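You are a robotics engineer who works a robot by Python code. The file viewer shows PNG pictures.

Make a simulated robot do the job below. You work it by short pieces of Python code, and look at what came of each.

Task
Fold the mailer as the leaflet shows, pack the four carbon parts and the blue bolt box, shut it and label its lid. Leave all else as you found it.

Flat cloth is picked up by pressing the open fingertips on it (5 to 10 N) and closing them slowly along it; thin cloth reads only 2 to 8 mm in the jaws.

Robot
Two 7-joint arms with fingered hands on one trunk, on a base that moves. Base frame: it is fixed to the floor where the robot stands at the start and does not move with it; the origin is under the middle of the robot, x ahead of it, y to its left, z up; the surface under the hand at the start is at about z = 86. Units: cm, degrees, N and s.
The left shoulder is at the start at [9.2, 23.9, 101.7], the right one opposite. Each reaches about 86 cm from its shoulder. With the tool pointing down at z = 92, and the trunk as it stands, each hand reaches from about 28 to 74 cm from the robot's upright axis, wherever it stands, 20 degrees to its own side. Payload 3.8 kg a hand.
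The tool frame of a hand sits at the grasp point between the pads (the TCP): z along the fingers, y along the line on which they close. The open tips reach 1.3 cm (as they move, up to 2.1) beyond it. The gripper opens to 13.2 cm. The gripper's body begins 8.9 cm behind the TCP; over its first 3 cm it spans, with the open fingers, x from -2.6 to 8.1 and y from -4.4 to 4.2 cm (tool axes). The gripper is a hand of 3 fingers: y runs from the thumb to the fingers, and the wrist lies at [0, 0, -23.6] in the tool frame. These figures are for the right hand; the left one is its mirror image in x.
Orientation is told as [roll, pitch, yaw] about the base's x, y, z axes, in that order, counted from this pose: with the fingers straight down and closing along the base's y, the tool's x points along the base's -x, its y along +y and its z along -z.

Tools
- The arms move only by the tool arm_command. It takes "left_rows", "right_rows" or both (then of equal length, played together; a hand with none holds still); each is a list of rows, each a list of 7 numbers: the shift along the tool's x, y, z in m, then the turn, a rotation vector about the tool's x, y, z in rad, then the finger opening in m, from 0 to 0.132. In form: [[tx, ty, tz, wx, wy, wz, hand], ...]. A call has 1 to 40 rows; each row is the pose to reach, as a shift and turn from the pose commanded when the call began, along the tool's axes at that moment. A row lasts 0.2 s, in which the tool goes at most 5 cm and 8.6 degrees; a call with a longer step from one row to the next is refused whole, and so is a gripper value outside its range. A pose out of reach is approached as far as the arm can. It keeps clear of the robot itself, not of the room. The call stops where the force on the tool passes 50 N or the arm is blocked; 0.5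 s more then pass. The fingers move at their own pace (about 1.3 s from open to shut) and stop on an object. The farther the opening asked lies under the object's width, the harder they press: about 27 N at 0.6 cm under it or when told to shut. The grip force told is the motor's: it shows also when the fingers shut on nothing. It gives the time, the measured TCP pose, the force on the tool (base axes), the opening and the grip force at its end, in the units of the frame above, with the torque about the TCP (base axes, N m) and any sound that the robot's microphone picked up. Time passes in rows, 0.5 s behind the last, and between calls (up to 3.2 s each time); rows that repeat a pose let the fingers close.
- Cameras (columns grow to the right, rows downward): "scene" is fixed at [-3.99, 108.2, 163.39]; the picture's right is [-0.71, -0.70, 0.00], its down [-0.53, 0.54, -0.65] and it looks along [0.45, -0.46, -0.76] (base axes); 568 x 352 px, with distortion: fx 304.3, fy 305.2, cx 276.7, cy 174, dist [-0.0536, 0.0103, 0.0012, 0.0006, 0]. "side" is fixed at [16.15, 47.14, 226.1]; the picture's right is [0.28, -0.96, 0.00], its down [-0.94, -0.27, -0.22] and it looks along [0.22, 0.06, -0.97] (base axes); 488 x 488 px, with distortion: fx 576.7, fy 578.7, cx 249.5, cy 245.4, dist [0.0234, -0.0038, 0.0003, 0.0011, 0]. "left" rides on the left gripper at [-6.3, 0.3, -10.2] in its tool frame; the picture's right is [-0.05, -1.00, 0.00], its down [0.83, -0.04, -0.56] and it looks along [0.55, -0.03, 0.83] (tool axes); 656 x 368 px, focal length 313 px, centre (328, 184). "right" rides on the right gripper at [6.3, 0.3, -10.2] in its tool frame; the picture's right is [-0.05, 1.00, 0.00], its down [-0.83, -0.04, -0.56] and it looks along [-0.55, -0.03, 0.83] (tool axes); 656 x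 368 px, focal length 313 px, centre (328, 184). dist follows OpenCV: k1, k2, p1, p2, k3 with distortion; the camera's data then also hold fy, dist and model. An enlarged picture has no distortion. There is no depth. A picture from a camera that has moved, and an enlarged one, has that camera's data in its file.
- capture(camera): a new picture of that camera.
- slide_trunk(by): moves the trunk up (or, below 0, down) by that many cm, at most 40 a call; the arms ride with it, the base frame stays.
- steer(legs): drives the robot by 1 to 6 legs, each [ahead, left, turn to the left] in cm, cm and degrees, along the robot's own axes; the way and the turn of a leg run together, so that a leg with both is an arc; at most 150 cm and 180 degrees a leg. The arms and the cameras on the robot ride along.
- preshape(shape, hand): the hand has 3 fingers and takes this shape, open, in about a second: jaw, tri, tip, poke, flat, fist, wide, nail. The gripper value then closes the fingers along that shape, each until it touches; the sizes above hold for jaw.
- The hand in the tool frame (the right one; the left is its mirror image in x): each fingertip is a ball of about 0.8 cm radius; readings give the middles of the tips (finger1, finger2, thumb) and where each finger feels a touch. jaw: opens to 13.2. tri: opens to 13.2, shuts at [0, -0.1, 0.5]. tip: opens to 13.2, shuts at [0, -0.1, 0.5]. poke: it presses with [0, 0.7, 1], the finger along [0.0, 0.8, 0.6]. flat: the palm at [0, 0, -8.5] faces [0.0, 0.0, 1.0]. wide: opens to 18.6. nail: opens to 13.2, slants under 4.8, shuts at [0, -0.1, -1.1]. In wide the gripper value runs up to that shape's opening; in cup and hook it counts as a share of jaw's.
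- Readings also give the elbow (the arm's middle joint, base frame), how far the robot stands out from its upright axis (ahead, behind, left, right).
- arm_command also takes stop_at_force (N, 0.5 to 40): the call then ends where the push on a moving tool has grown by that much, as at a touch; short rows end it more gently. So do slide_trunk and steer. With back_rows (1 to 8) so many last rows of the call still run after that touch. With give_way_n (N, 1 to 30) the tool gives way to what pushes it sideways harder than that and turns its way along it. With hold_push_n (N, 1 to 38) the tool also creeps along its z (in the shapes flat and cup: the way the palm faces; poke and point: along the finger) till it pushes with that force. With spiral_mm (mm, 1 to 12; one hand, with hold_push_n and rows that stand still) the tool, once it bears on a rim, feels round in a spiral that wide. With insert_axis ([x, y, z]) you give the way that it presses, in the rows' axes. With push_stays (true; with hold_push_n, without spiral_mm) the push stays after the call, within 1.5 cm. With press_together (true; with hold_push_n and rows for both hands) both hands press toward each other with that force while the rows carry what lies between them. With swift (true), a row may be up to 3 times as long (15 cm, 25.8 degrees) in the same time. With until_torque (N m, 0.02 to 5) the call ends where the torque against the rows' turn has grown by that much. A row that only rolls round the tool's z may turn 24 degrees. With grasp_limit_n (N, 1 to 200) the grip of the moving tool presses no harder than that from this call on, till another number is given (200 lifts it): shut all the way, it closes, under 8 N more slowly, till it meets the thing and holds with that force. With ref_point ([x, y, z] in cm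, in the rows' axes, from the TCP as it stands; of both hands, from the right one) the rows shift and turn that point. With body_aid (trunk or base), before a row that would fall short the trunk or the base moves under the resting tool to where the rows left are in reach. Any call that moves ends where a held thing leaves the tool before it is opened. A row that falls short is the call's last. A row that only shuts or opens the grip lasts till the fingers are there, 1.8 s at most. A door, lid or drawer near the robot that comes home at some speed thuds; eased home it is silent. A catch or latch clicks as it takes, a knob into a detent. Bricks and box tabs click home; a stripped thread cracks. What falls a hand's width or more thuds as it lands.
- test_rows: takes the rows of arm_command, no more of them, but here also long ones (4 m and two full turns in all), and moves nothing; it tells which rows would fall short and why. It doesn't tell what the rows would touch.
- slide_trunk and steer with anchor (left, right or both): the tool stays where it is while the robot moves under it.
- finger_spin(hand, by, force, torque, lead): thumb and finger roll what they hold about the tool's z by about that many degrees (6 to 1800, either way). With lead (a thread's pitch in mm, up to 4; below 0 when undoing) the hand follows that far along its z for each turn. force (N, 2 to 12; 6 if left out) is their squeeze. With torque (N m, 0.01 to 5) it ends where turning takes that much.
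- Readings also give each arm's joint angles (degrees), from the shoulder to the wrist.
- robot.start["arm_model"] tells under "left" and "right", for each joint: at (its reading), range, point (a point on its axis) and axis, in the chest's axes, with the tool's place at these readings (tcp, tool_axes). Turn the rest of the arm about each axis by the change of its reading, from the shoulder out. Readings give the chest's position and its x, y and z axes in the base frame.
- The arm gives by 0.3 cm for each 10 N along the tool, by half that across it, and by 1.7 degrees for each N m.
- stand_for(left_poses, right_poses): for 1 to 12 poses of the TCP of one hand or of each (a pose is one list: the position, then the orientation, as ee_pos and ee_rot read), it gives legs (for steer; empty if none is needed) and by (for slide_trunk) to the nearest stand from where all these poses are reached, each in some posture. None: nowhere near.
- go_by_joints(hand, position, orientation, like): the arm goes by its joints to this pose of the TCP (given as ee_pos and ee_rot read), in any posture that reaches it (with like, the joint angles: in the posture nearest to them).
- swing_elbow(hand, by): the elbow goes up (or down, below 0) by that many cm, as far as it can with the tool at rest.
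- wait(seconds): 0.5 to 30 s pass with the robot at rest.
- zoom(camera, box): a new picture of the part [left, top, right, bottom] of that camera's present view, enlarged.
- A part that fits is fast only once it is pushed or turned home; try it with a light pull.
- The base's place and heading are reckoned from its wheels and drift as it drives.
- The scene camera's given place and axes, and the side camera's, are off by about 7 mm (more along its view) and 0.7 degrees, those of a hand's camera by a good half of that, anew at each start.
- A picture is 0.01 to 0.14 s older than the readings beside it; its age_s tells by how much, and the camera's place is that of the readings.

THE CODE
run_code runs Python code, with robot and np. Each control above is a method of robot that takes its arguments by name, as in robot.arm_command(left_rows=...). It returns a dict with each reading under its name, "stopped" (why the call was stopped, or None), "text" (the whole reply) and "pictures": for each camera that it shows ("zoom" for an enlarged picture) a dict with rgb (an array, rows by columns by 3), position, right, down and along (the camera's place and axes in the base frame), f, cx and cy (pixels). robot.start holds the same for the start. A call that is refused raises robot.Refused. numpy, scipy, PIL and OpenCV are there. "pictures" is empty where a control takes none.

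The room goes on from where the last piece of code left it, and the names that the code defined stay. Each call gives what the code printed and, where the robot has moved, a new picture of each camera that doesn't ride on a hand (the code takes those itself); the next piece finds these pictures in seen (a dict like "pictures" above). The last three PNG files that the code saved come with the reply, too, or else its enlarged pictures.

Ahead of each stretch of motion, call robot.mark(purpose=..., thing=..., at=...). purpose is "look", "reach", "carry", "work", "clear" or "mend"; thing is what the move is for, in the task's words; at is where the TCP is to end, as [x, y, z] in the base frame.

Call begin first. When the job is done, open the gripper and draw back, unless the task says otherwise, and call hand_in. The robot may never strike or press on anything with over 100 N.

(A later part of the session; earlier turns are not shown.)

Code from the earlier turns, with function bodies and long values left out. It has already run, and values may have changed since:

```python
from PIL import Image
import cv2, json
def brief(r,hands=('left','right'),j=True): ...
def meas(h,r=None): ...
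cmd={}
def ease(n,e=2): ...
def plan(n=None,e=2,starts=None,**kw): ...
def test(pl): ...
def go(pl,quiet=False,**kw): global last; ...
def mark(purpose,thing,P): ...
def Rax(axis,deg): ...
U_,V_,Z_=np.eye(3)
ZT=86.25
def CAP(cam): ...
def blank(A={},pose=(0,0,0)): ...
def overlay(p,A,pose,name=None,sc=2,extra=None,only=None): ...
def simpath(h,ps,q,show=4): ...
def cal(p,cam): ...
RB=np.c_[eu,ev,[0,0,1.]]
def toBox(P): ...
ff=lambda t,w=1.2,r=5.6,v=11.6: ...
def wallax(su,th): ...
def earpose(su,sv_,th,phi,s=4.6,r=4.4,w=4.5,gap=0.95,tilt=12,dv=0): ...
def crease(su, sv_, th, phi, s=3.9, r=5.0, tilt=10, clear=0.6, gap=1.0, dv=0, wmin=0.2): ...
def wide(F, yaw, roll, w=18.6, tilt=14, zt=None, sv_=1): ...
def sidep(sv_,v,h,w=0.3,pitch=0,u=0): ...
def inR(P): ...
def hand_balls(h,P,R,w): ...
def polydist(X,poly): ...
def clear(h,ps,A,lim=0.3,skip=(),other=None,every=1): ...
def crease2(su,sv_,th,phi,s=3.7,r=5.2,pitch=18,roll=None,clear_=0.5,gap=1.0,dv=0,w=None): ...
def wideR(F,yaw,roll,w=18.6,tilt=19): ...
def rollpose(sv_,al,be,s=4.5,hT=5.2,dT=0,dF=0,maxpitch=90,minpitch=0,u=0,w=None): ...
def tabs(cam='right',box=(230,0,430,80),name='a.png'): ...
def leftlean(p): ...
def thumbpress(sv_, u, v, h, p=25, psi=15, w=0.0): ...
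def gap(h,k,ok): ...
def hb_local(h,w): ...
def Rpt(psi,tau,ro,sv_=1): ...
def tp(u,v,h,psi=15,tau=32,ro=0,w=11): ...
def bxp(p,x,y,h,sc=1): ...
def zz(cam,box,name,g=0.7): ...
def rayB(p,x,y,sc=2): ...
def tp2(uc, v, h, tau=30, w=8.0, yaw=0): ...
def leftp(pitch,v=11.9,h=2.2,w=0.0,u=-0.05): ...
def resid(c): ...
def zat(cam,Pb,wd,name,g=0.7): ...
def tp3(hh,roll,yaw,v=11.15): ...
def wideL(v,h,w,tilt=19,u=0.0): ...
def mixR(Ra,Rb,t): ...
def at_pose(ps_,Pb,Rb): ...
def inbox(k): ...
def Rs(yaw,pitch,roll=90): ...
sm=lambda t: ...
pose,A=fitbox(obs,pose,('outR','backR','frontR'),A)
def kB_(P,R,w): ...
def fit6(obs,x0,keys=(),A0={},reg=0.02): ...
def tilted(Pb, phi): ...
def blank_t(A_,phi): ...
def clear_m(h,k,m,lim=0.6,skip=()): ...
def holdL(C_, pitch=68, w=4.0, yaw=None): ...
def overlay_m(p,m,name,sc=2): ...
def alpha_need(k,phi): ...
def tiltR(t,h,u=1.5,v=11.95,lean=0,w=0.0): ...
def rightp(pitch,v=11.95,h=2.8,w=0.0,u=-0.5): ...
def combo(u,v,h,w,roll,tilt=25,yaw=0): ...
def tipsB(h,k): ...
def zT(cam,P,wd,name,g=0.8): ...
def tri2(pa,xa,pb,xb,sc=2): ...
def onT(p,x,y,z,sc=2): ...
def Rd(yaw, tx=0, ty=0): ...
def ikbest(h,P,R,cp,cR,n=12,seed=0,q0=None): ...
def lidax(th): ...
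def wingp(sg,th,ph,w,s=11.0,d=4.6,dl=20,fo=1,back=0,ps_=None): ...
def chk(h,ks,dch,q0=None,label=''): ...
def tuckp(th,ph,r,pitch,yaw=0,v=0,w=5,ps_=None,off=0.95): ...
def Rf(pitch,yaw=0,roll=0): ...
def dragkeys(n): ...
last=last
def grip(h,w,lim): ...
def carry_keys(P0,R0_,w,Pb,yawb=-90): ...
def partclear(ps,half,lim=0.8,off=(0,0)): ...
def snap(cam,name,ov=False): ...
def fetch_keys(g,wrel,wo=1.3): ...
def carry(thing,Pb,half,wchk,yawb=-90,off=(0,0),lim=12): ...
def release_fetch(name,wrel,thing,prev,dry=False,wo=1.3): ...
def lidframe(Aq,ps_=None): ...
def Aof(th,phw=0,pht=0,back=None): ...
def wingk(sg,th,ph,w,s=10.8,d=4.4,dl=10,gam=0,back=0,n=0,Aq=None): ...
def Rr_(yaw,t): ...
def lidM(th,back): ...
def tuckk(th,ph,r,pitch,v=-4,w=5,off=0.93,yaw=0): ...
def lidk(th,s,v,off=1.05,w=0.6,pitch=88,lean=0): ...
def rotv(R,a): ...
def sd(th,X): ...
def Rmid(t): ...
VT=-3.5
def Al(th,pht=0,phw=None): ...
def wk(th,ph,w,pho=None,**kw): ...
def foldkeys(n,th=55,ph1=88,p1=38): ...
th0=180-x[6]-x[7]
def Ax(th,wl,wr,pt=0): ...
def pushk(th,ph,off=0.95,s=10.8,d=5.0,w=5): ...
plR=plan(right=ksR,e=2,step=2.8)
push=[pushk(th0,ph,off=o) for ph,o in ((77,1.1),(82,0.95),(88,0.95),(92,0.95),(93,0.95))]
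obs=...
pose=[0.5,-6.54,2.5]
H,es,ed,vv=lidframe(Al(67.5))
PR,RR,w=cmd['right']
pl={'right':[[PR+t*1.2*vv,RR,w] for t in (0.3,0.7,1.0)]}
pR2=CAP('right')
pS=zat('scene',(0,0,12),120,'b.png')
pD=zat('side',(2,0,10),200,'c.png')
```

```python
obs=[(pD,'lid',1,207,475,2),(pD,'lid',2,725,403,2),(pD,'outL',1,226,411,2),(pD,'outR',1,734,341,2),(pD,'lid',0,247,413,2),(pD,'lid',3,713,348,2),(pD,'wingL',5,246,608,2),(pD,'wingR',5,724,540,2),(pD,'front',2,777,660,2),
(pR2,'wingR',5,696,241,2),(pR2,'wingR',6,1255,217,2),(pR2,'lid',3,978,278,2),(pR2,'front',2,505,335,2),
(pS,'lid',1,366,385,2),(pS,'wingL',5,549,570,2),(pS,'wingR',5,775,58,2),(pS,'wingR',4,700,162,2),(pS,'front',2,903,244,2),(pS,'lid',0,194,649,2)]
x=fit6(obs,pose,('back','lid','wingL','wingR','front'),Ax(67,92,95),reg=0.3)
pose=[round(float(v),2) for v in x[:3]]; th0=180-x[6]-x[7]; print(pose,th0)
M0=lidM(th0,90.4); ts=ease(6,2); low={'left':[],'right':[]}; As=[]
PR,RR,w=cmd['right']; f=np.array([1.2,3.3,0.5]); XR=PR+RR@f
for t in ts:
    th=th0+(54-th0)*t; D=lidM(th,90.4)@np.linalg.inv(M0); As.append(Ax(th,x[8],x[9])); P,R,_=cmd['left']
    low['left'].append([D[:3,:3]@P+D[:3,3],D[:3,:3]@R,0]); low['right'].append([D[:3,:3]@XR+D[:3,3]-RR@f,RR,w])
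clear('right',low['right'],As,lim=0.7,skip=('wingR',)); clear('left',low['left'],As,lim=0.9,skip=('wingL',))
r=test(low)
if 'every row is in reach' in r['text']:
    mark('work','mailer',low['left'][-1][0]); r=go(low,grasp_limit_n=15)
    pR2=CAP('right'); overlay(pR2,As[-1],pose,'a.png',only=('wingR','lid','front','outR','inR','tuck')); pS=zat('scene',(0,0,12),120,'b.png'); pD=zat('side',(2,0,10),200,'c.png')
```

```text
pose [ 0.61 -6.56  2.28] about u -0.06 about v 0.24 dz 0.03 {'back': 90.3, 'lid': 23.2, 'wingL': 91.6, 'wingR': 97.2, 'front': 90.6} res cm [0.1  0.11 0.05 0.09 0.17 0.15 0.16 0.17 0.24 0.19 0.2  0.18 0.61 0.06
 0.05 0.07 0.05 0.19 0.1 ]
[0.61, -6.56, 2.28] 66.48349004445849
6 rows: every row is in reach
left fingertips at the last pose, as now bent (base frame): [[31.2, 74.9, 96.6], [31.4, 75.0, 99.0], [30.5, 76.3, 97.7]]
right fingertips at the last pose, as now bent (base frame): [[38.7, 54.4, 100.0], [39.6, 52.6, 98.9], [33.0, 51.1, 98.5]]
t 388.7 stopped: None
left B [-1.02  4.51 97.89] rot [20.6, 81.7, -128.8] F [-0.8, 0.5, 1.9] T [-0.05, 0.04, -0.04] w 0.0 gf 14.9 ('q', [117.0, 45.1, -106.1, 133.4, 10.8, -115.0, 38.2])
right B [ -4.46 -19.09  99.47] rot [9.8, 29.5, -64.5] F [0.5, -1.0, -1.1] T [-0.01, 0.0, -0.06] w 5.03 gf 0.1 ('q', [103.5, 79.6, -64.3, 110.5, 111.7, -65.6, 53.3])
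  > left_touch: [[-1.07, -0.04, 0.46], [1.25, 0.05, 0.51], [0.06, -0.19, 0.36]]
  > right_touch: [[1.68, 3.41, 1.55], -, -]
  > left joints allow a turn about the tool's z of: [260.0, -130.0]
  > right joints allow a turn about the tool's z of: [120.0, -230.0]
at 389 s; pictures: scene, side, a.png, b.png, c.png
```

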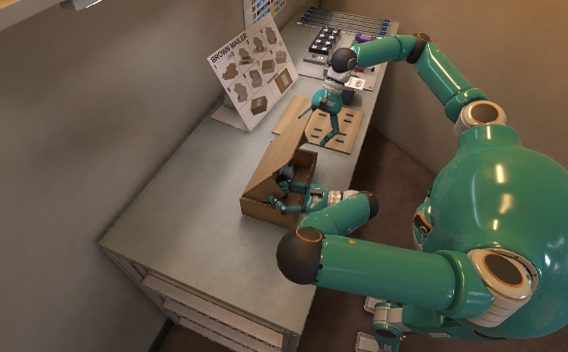

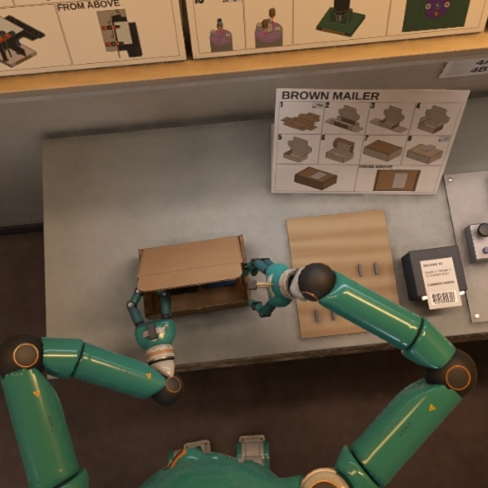

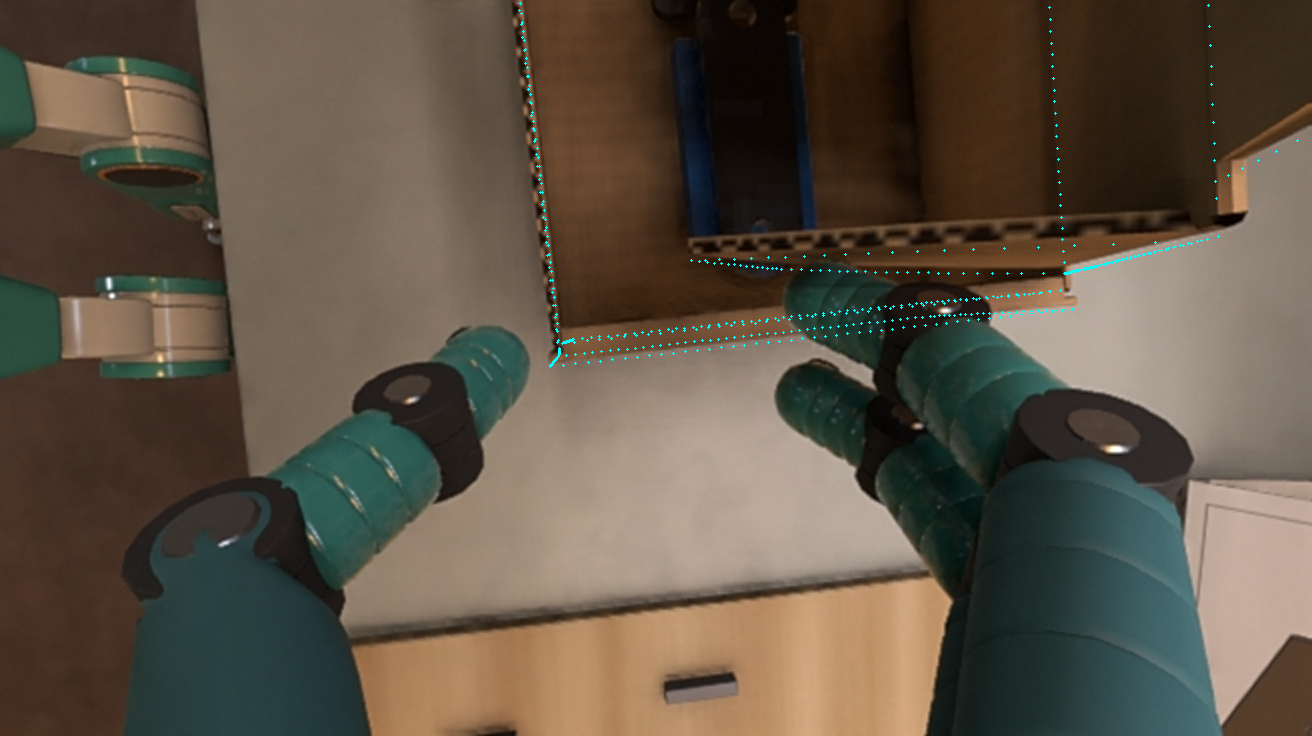

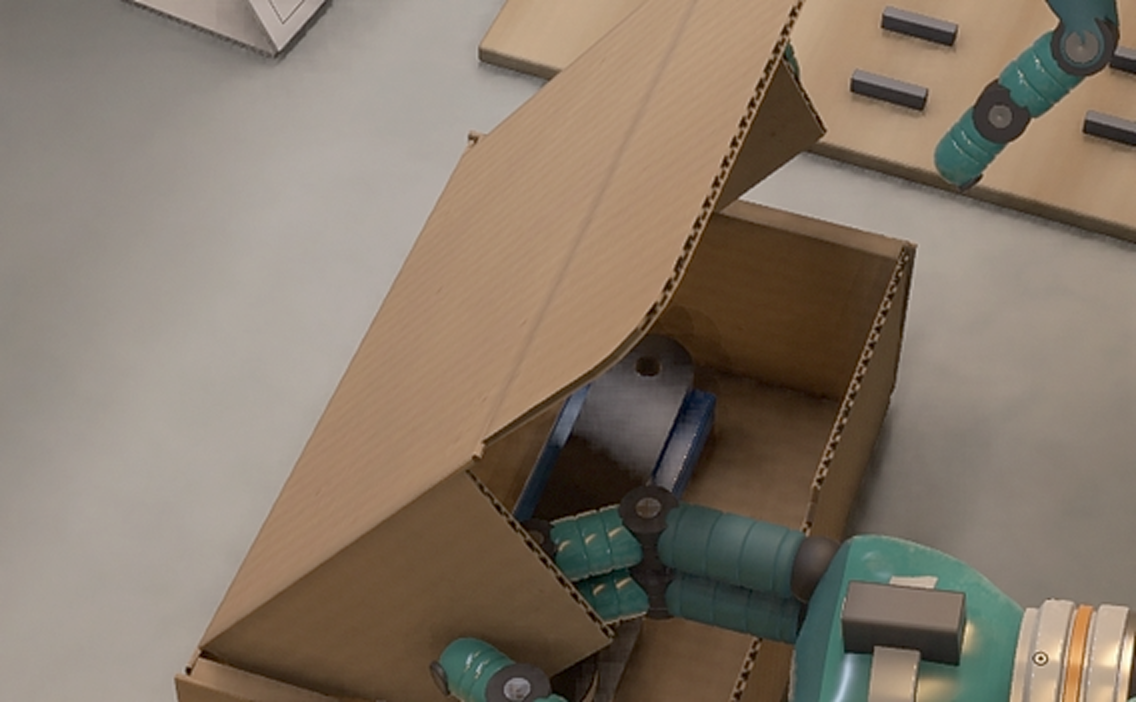

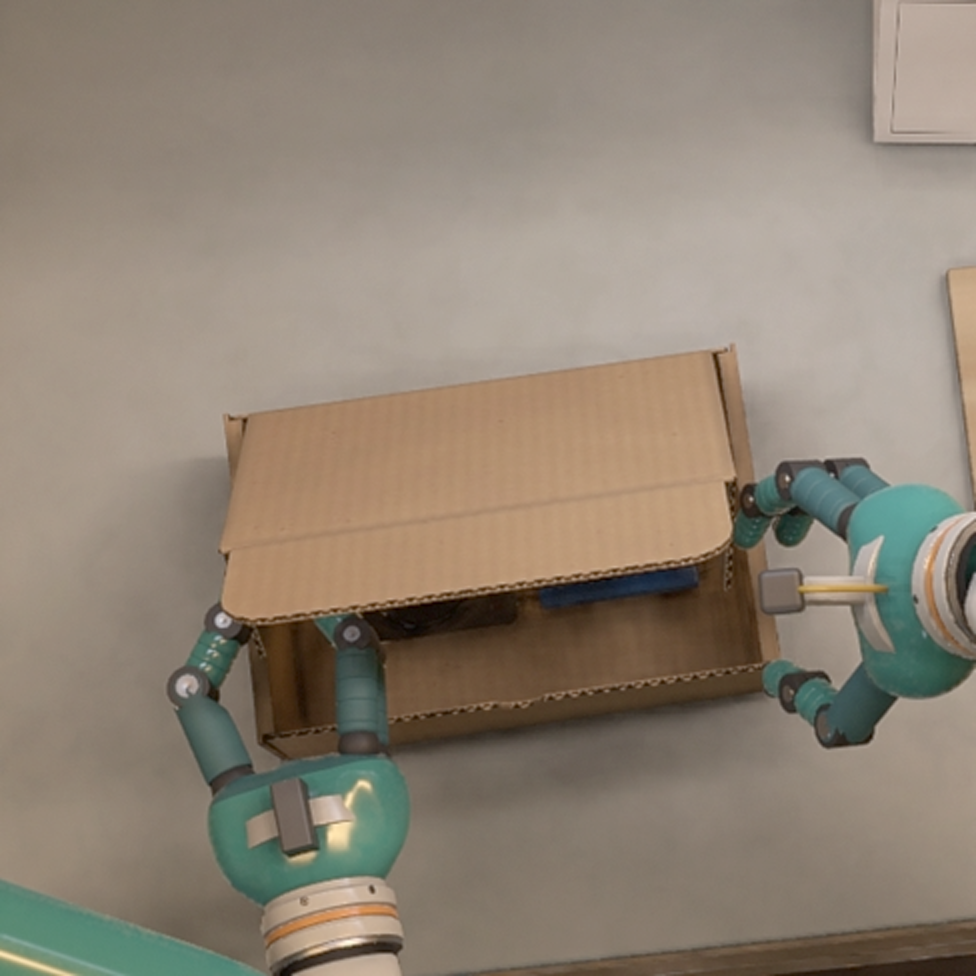

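```python
obs=[(pD,'lid',1,221,549,2),(pD,'lid',2,735,479,2),(pD,'outL',1,224,415,2),(pD,'outR',1,733,345,2),(pD,'lid',0,245,417,2),(pD,'lid',3,712,352,2),(pD,'wingL',5,262,655,2),(pD,'wingR',5,728,587,2),(pD,'front',1,267,739,2),
(pR2,'wingR',5,690,245,2),(pR2,'lid',2,1232,220,2),(pR2,'lid',3,1066,272,2),(pR2,'front',2,557,350,2),
(pS,'lid',1,478,453,2),(pS,'wingL',5,611,635,2),(pS,'wingR',5,824,130,2),(pS,'front',2,909,245,2),(pS,'lid',0,200,651,2),(pS,'tuck',3,680,275,2)]
x=fit6(obs[:-1],pose,('back','lid','wingL','wingR','front'),Ax(54,92,95),reg=0.3)
pose=[round(float(v),2) for v in x[:3]]; th0=180-x[6]-x[7]; print(pose,th0)
H,es,ed,vv=lidframe(Al(th0)); PR,RR,_=cmd['right']
kB=tuckk(th0,0,6.0,80,v=VT,off=1.6)
ksR=[[PR-2.2*vv+0.5*es,RR,5],[PR-3.6*vv+5*es-3*ed,mixR(RR,kB[1],0.25),5],[kB[0]-13*vv-1.2*ed-1.5*es,mixR(RR,kB[1],0.7),5],[kB[0]-7*vv-0.9*ed,kB[1],5],kB]
plR=plan(right=ksR,e=2,step=2.8); print(len(plR['right'])); clear('right',plR['right'],Ax(th0,92,87,2),lim=0.7,other=cmd['left'])
def foldkeys(n,th,ph1=92,p1=38):
    out=[];As=[]
    for t in ease(n,2):
        ph=-7+(ph1+7)*t; pit=float(np.interp(ph,[-7,25,ph1],[80,72,p1])); r_=float(np.interp(ph,[0,ph1],[6.0,5.3]))
        out.append(tuckk(th,max(ph,0),r_,pit,v=VT,off=float(np.interp(ph,[-7,0],[1.6,0.82])))); As.append(Ax(th,92,87,max(ph,0)))
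    return out,As
fk_,As=foldkeys(15,th0)
clear('right',fk_,As,lim=0.7,other=cmd['left'],skip=('tuck',)); clear('left',[cmd['left']]*15,As,lim=1.2,skip=('wingL',)); print([gap('right',k,cmd['left']) for k in fk_[-3:]])
simpath('right',plR['right']+fk_,np.array(last['right_joint angles']),5)
r=test({'right':plR['right']+fk_})
```

```text
pose [ 0.66 -6.51  2.23] about u 0.1 about v 0.2 dz 0.02 {'back': 90.5, 'lid': 35.1, 'wingL': 93.0, 'wingR': 97.5, 'front': 90.5} res cm [0.15 0.12 0.1  0.08 0.23 0.13 0.08 0.18 0.06 0.24 0.2  0.03 0.07 0.06
 0.03 0.08 0.18 0.14]
[0.66, -6.51, 2.23] 54.41112539322696
12
right 0 [ -5.8 -13.4  13.2] ['wingR/f1tip 0.0']
left 13 [-1.5 11.  11.7] ['tuck/f2pip+ 1.0']
left 14 [-1.5 11.  11.7] ['tuck/f2pip+ 0.8']
[(np.float64(5.92), 'cam', 'cuff'), (np.float64(5.15), 'cam', 'cuff'), (np.float64(4.77), 'cam', 'cuff')]
0 [ -4.6 -20.2  99.4] [ 96.  79. -56. 110. 110. -69.  53.] 0.0 elbow [-27. -54. 115.]
5 [ -3.5 -23.2 111.4] [129.  74. -73.  96. 113. -93.  53.] 0.0 elbow [-26. -49. 125.]
10 [ -5.8 -11.2 112.4] [141.  53. -80.  92. 112. -96.  68.] 0.0 elbow [-21. -38. 129.]
15 [ -7.7 -10.3 110.4] [139.  55. -78. 103. 106. -93.  77.] 0.0 elbow [-22. -39. 128.]
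20 [ -9.  -10.4 106. ] [136.  57. -78. 125.  86. -88.  95.] 0.0 elbow [-21. -41. 127.]
25 [ -7.6 -10.3 101.9] [132.  53. -87. 137.  58. -91. 113.] 0.0 elbow [-20. -39. 125.]
26 [ -7.5 -10.3 101.6] [132.  53. -88. 138.  56. -92. 114.] 0.0 elbow [-19. -39. 124.]
27 rows: every row is in reach
right fingertips at the last pose, as now bent (base frame): [[31.8, 61.2, 104.0], [32.8, 59.0, 103.9], [28.5, 58.3, 98.7]]
at 389 s; pictures: scene, side
```

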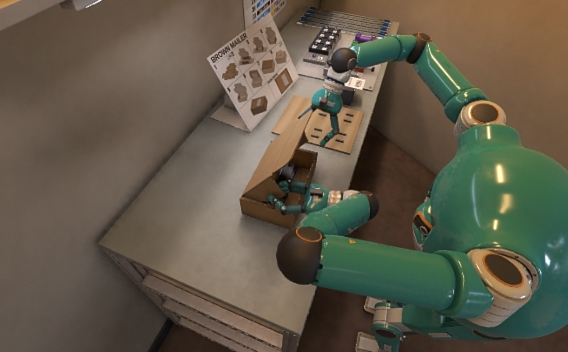

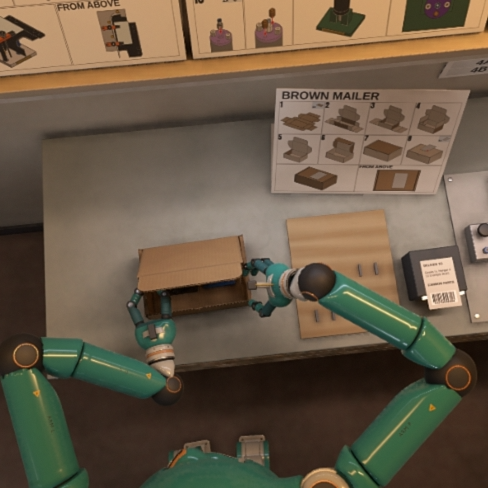

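```python
mark('reach','mailer',kB[0]); r=go(plR)
pR2=CAP('right'); overlay(pR2,Ax(th0,92,87,2),pose,'a.png',only=('wingR','lid','front','outR','inR','tuck')); pS=zat('scene',(0,0,14),130,'b.png'); overlay(pS,Ax(th0,92,87,2),pose,'b.png',only=('wingR','wingL','lid','front','tuck'));
```

```text
t 391.6 stopped: None
left B [-1.04  4.53 97.86] rot [20.0, 81.6, -129.5] F [-1.2, 0.0, 1.5] T [0.0, 0.05, -0.03] w 0.0 gf 14.8 ('q', [116.6, 44.8, -106.3, 133.1, 10.7, -114.9, 38.3])
right B [ -5.96 -10.2  112.3 ] rot [9.9, -0.2, -65.5] F [-0.9, -0.3, 0.6] T [0.01, -0.01, 0.01] w 5.06 gf 0.1 ('q', [133.4, 50.0, -69.0, 91.4, 106.1, -102.5, 71.2])
  > left_touch: [[-1.1, 0.01, 0.45], [1.26, 0.08, 0.49], [0.05, -0.2, 0.27]]
  > right joints allow a turn about the tool's z of: [100.0, -240.0]
at 392 s; pictures: scene, side, a.png, b.png
```

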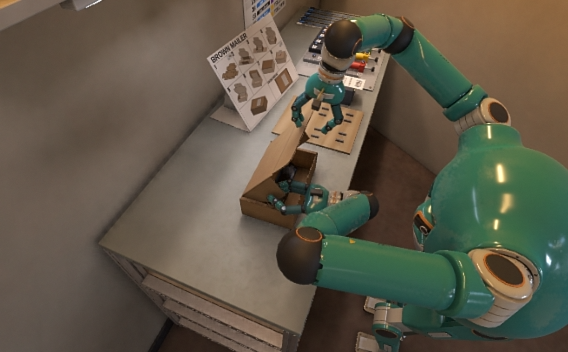

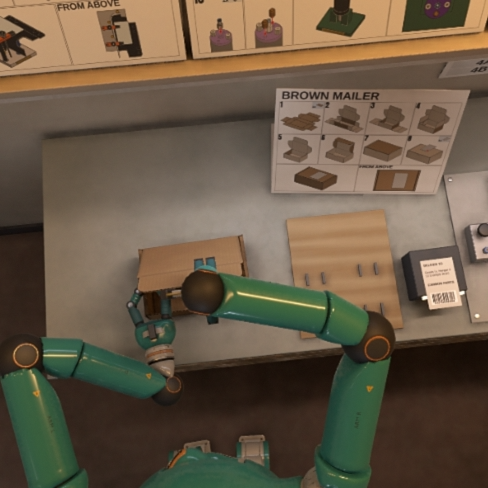

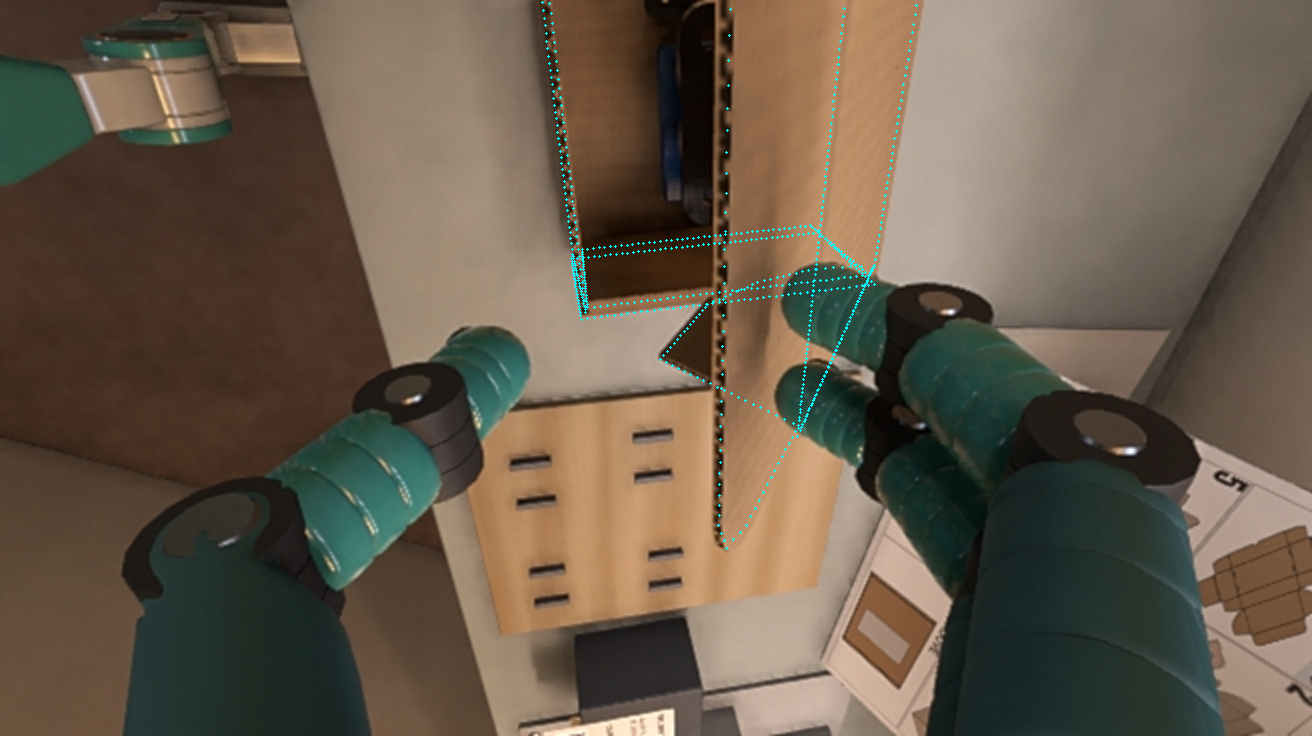

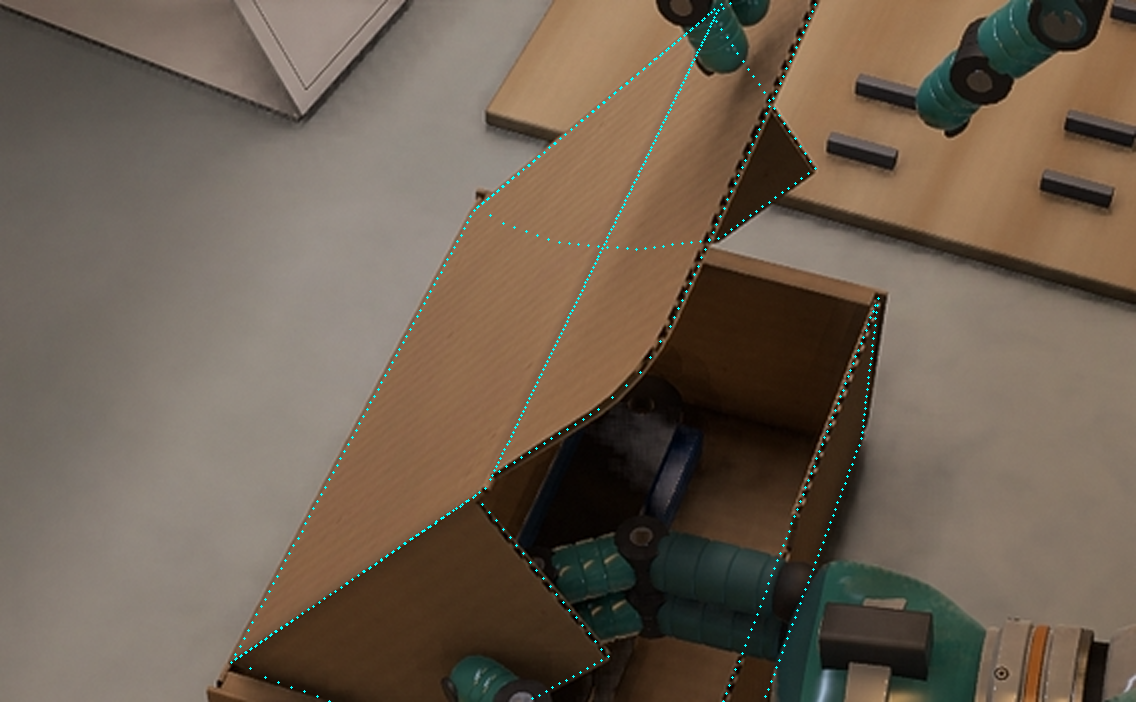

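```python
mark('work','mailer',fk_[-1][0]); r=go({'right':fk_})
Aq=As[-1]
pR2=CAP('right'); overlay(pR2,Aq,pose,'a.png',only=('wingR','lid','front','outR','inR','tuck')); pS=zat('scene',(0,0,12),130,'b.png'); overlay(pS,Aq,pose,'b.png',only=('wingR','wingL','lid','front','tuck')); pD=zat('side',(0,0,10),200,'c.png')
```

```text
resync right off by [-0.3   0.    0.77] 1.5
t 395.1 stopped: None
left B [-1.04  4.6  97.69] rot [18.2, 81.8, -131.2] F [0.2, 0.3, -2.5] T [0.11, 0.12, -0.04] w 0.0 gf 15.3 ('q', [118.0, 44.9, -106.8, 133.4, 11.5, -114.9, 38.6])
right B [ -7.76 -10.33 102.38] rot [53.4, 0.5, -65.6] F [-0.4, -2.4, 15.7] T [0.24, -0.32, -0.04] w 5.35 gf 0.1 ('q', [129.1, 52.8, -83.6, 138.9, 55.3, -95.6, 113.4])
  > left_touch: [[-1.13, 0.01, 0.45], [1.24, 0.2, 0.49], [-0.28, -0.62, 0.2]]
  > right_touch: [[1.17, 3.22, 0.64], [-1.12, 2.85, 0.63], -]
  > right joints allow a turn about the tool's z of: [70.0, -300.0]
at 395 s; pictures: scene, side, a.png, b.png, c.png
```

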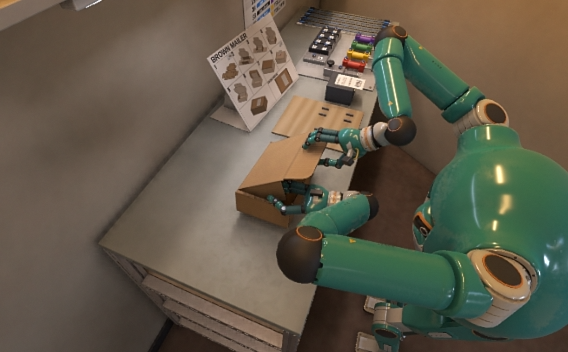

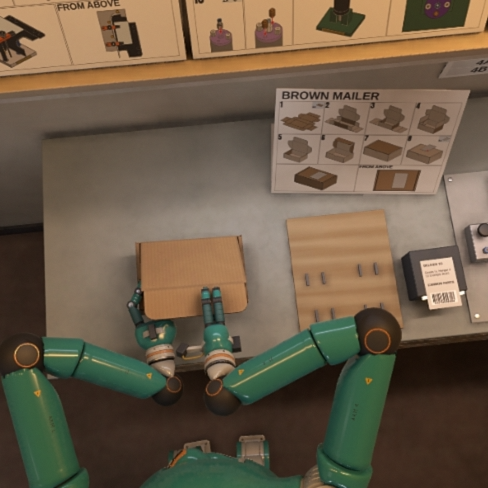

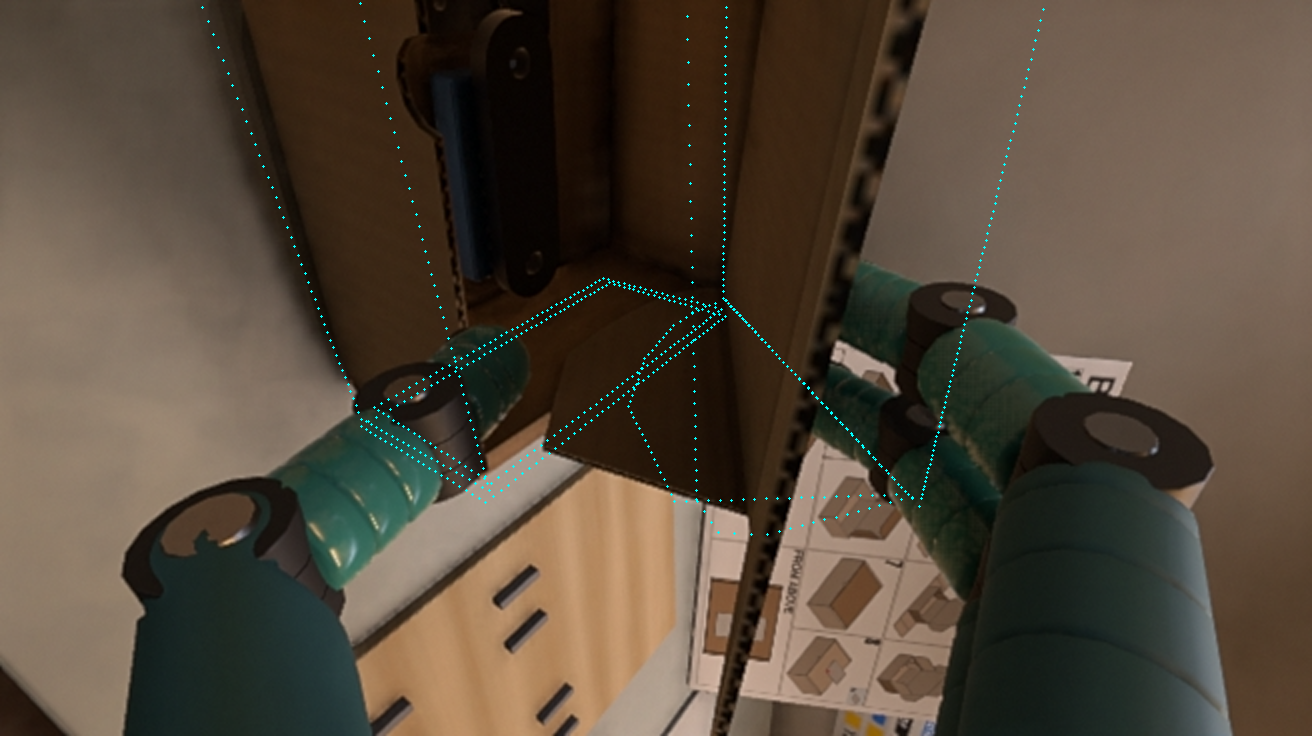

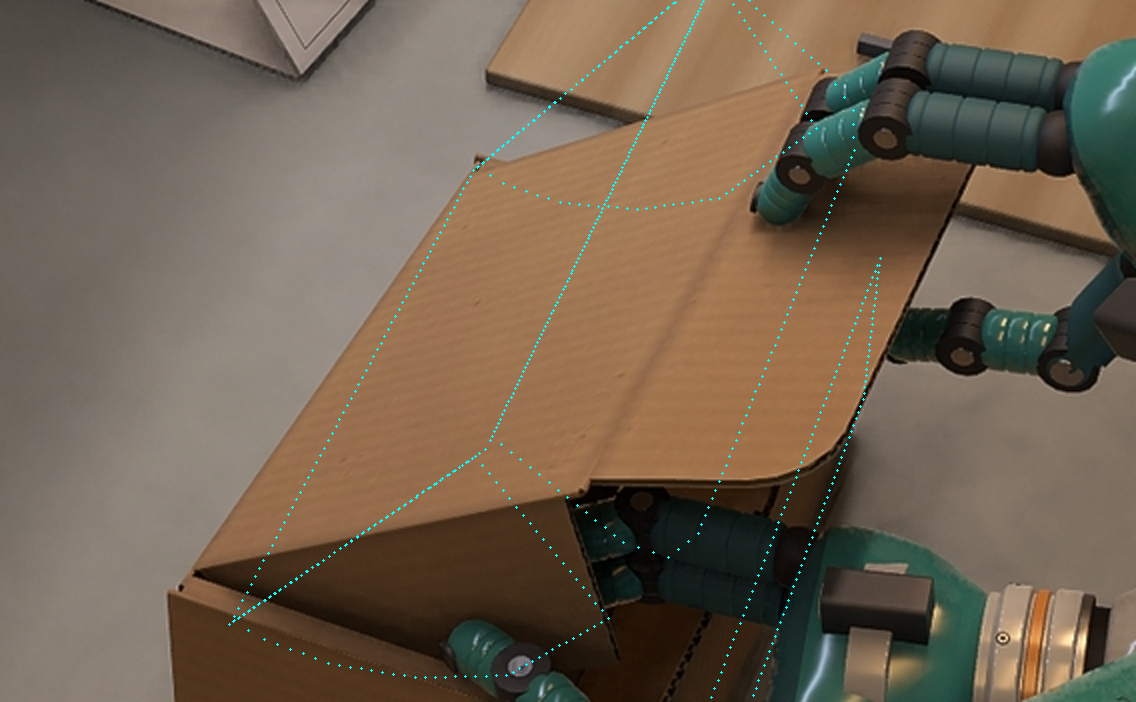

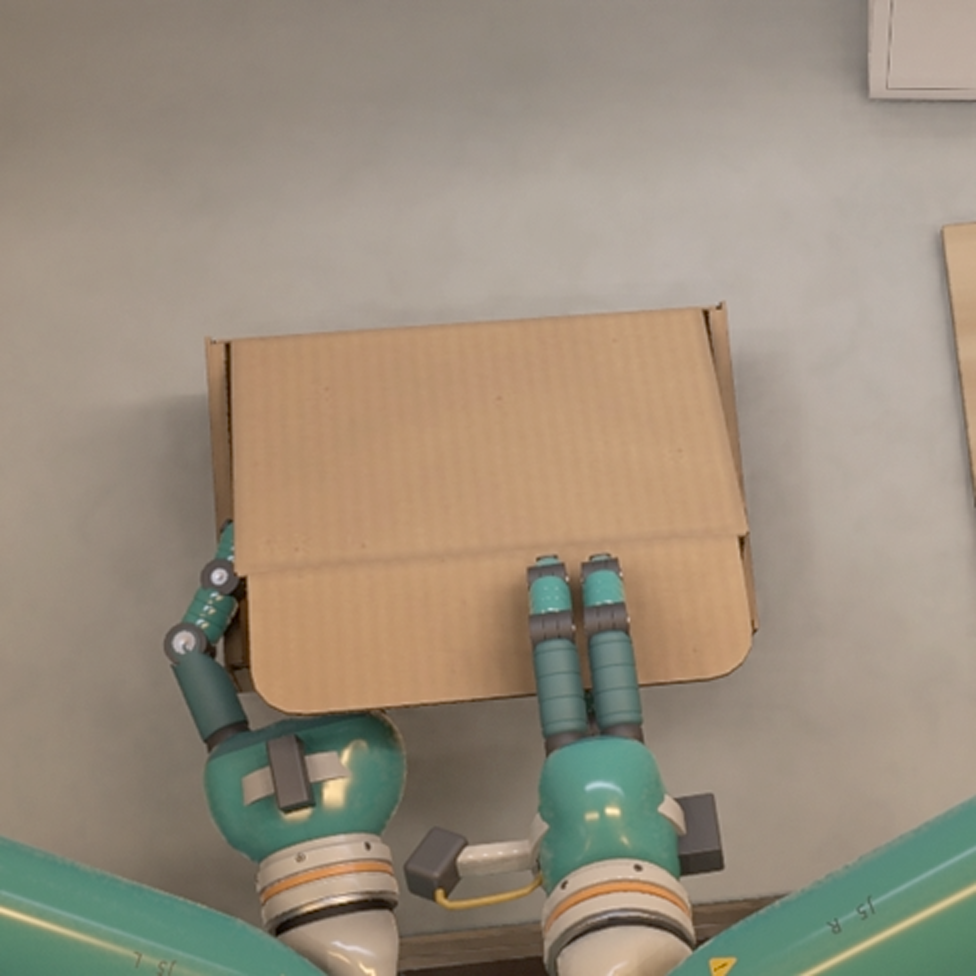

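```python
pS=zat('scene',(0,4,8),130,'b.png'); pL2=CAP('left'); Image.fromarray(np.clip((cv2.resize(pL2['rgb'],None,fx=2,fy=2,interpolation=cv2.INTER_CUBIC)/255.)**0.6*255,0,255).astype('uint8')).save('a.png')
pS0=zat('scene',(0,0,12),130,'d.png')
obs=[(pD,'lid',1,236,576,2),(pD,'lid',2,748,534,2),(pD,'outL',1,207,338,2),(pD,'outR',1,723,303,2),(pD,'lid',0,231,341,2),(pD,'lid',3,703,308,2),(pD,'front',2,755,628,2),(pD,'tuck',3,303,714,2),(pD,'tuck',4,705,681,2),
(pR2,'wingR',5,546,445,2),(pR2,'lid',3,724,295,2),
(pS0,'lid',1,583,492,2),(pS0,'wingL',5,619,660,2),(pS0,'lid',2,822,70,2),(pS0,'lid',0,196,570,2),(pS0,'outL',1,169,592,2),(pS0,'outR',1,476,157,2)]
x=fit6(obs,[2,-6.5,-1,0,0,0.5],('back','lid','wingL','wingR','front','tuck'),Ax(30,92,88,20),reg=0.002)
zat('scene',(0,12,4),70,'c.png'); print(last['right_force'],last['left_force'])
```

```text
pose [ 0.14 -5.32 -0.17] about u 6.44 about v 8.73 dz 2.56 {'back': 91.2, 'lid': 62.7, 'wingL': 97.0, 'wingR': 91.3, 'front': 85.5, 'tuck': 12.5} res cm [0.06 0.12 0.07 0.06 0.07 0.13 0.01 0.1  0.15 0.13 0.06 0.02 0.04 0.05
 0.02 0.11 0.09]
[-0.4, -2.4, 15.7] [0.2, 0.3, -2.5]
at 395 s; pictures: a.png, d.png, c.png
```

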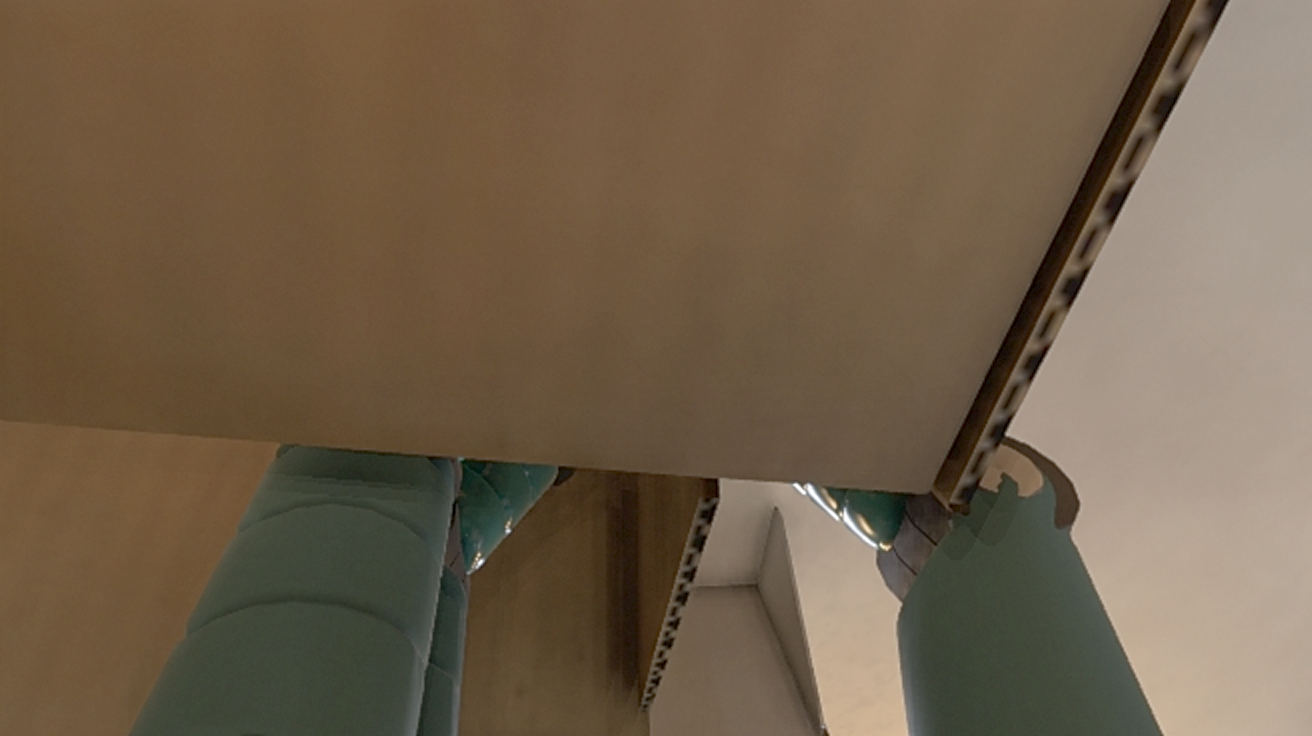

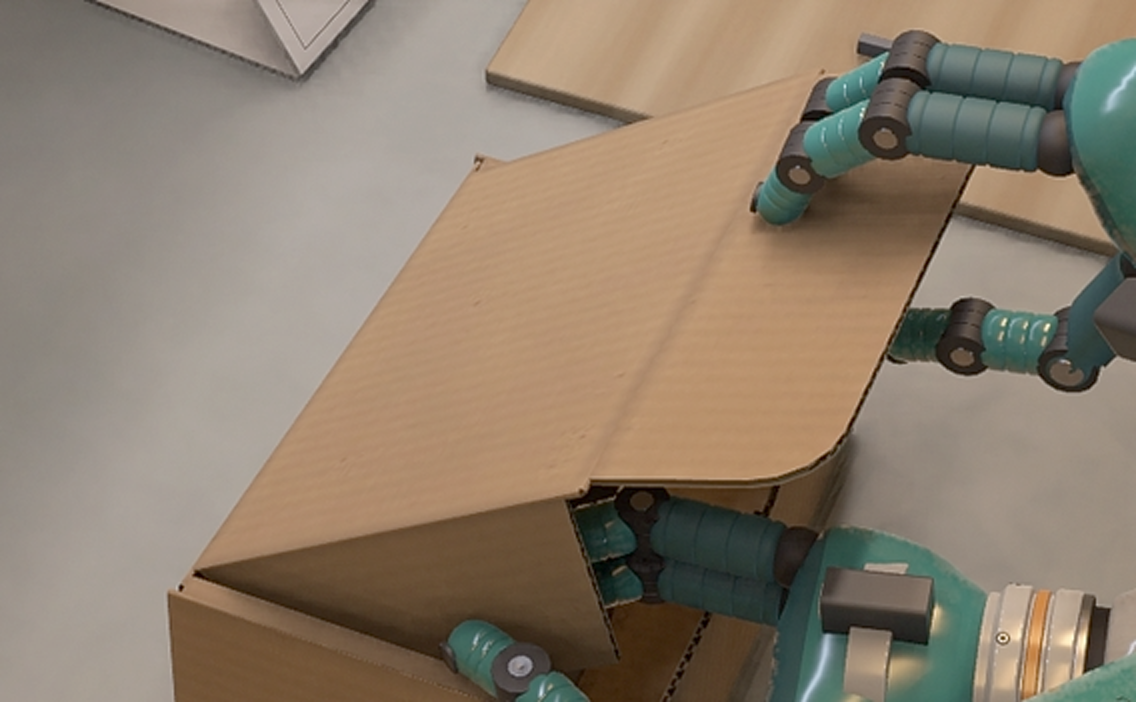

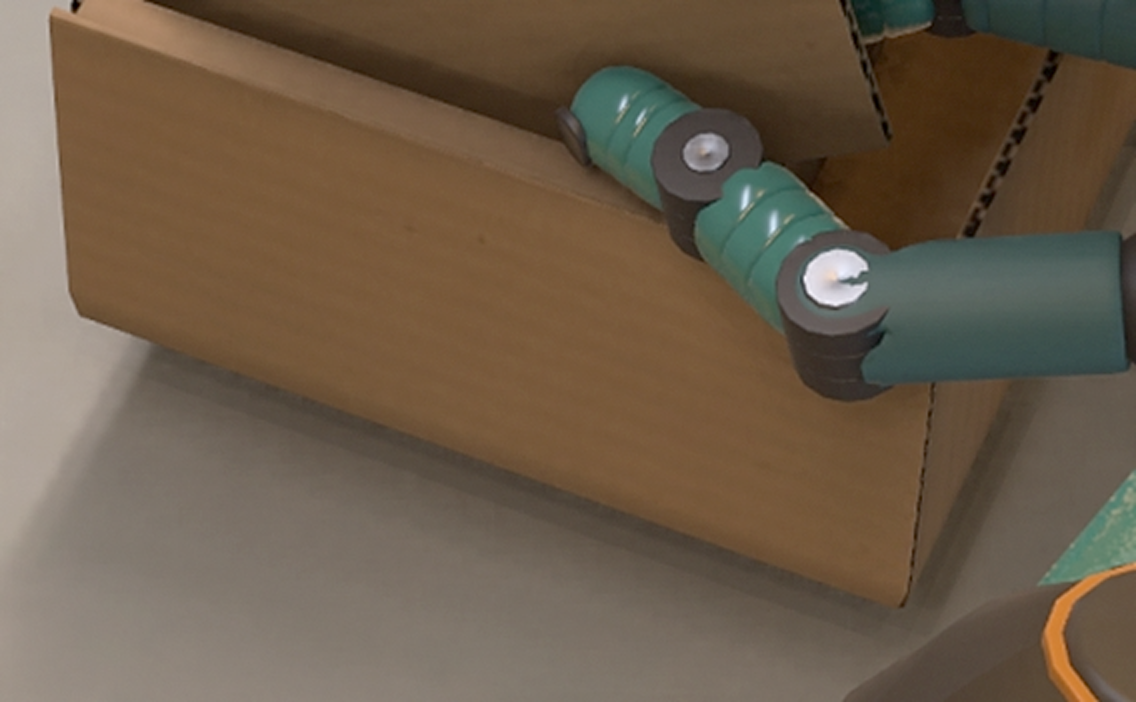

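```python
def model6(x,Aq):
    m=blank(Aq,(0,0,0)); Rm=Rax(Z_,x[2])@Rax(U_,x[3])@Rax(V_,x[4]); o=np.array([x[0],x[1],ZT+x[5]])
    return {n:(p-ZT*Z_)@Rm.T+o for n,p in m.items()},Rm,o
Aq=dict(A,back=x[6],lid=x[7],wingL=x[8],wingR=x[9],front=90,tuck=x[11]); m6,Rm,o6=model6(x,Aq); x6=x.copy()
print('base corners',m6['base'].round(1))
T_=m6['tuck']; et=(T_[1]-T_[0])/np.linalg.norm(T_[1]-T_[0]); vv=(T_[0]-T_[-1])/np.linalg.norm(T_[0]-T_[-1]); nt=np.cross(vv,et); Hc=(T_[0]+T_[-1])/2
P,R=meas('right'); print(last['right_fingertips'])
for t in last['right_fingertips']: X=P+R@np.array(t)-Hc; print('r %.2f n %.2f v %.2f'%(X@et,X@nt,X@vv))
for t in last['right_touch'][:2]: X=P+R@np.array(t)-Hc; print('touch r %.2f n %.2f v %.2f'%(X@et,X@nt,X@vv))
L_=m6['lid']; es=(L_[1]-L_[0])/15.35; ed=np.cross(es,vv); Hl=(L_[0]+L_[3])/2
P,R=meas('left')
for t in last['left_fingertips']: X=P+R@np.array(t); print('L s,d,v',((X-Hl)@es).round(2),((X-Hl)@ed).round(2),((X-Hl)@vv).round(2),'box',(Rm.T@(X-o6)).round(2))
print(clear_m('left',[P,R,0],{k:v for k,v in m6.items() if k in('tuck','lid','front','outL','inL')},0.8))
F=RB.T@np.array(last['right_force']); print('F on R (T)',F,'normal',F@nt,'along',F@et)
```

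```text
base corners [[  7.9   7.   89. ]
 [  7.9 -17.4  86.3]
 [ -7.7 -17.6  88.6]
 [ -7.6   6.7  91.4]]
[[1.17, 3.65, 0.63], [-1.18, 3.48, 0.45], [-0.01, -3.43, 0.39]]
r 1.78 n 0.55 v -1.94
r 2.00 n 0.69 v -4.29
r 3.77 n -6.07 v -3.87
touch r 1.87 n 0.14 v -1.99
touch r 1.98 n 0.04 v -4.30
L s,d,v 7.85 5.44 10.11 box [-1.75 10.11  6.33]
L s,d,v 9.07 3.34 10.45 box [-1.92 10.45  8.75]
L s,d,v 8.55 4.62 11.66 box [-2.02 11.66  7.37]
['front/f1pip+ -0.7', 'outL/thtip+ -1.1', 'inL/thtip -1.0']
F on R (T) [-1.28 -2.07 15.7 ] normal 14.155671795331987 along 7.206693267854283
at 395 s; pictures: none, as the robot has not moved
```

```python
r=robot.wait(seconds=0.5); last=r; brief(r); print(r['right_elbow'],r['left_elbow'])
zT('side',(-17,-4,102),110,'a.png'); zT('scene',(-15,-6,102),130,'b.png')
print(gap('right',[*meas('right'),5],[*meas('left'),0]))
```

```text
t 395.6 stopped: None
left B [-1.04  4.6  97.71] rot [18.2, 81.8, -131.2] F [0.5, -0.8, -2.6] T [0.12, 0.16, -0.07] w 0.0 gf 14.5 ('q', [118.0, 45.0, -106.7, 133.5, 11.5, -114.9, 38.6])
right B [ -7.72 -10.31 102.35] rot [53.3, 0.5, -65.6] F [-1.1, -1.7, 14.4] T [0.23, -0.31, -0.02] w 5.05 gf 0.0 ('q', [129.1, 52.8, -83.6, 138.8, 55.3, -95.6, 113.3])
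  > left_mean force: [0.2, -0.19, -3.19]
  > left_touch: [[-1.18, 0.08, 0.5], [1.14, 0.27, 0.47], [-0.33, -0.6, 0.21]]
  > right_mean force: [-0.27, -2.2, 15.59]
  > right_touch: [[1.24, 2.97, 0.7], [-1.16, 2.71, 0.65], -]
[30.6, 28.27, 123.12] [9.01, 89.52, 115.6]
(np.float64(5.58), 'cam', 'wrist')
at 396 s; pictures: scene, side, a.png, b.png
```

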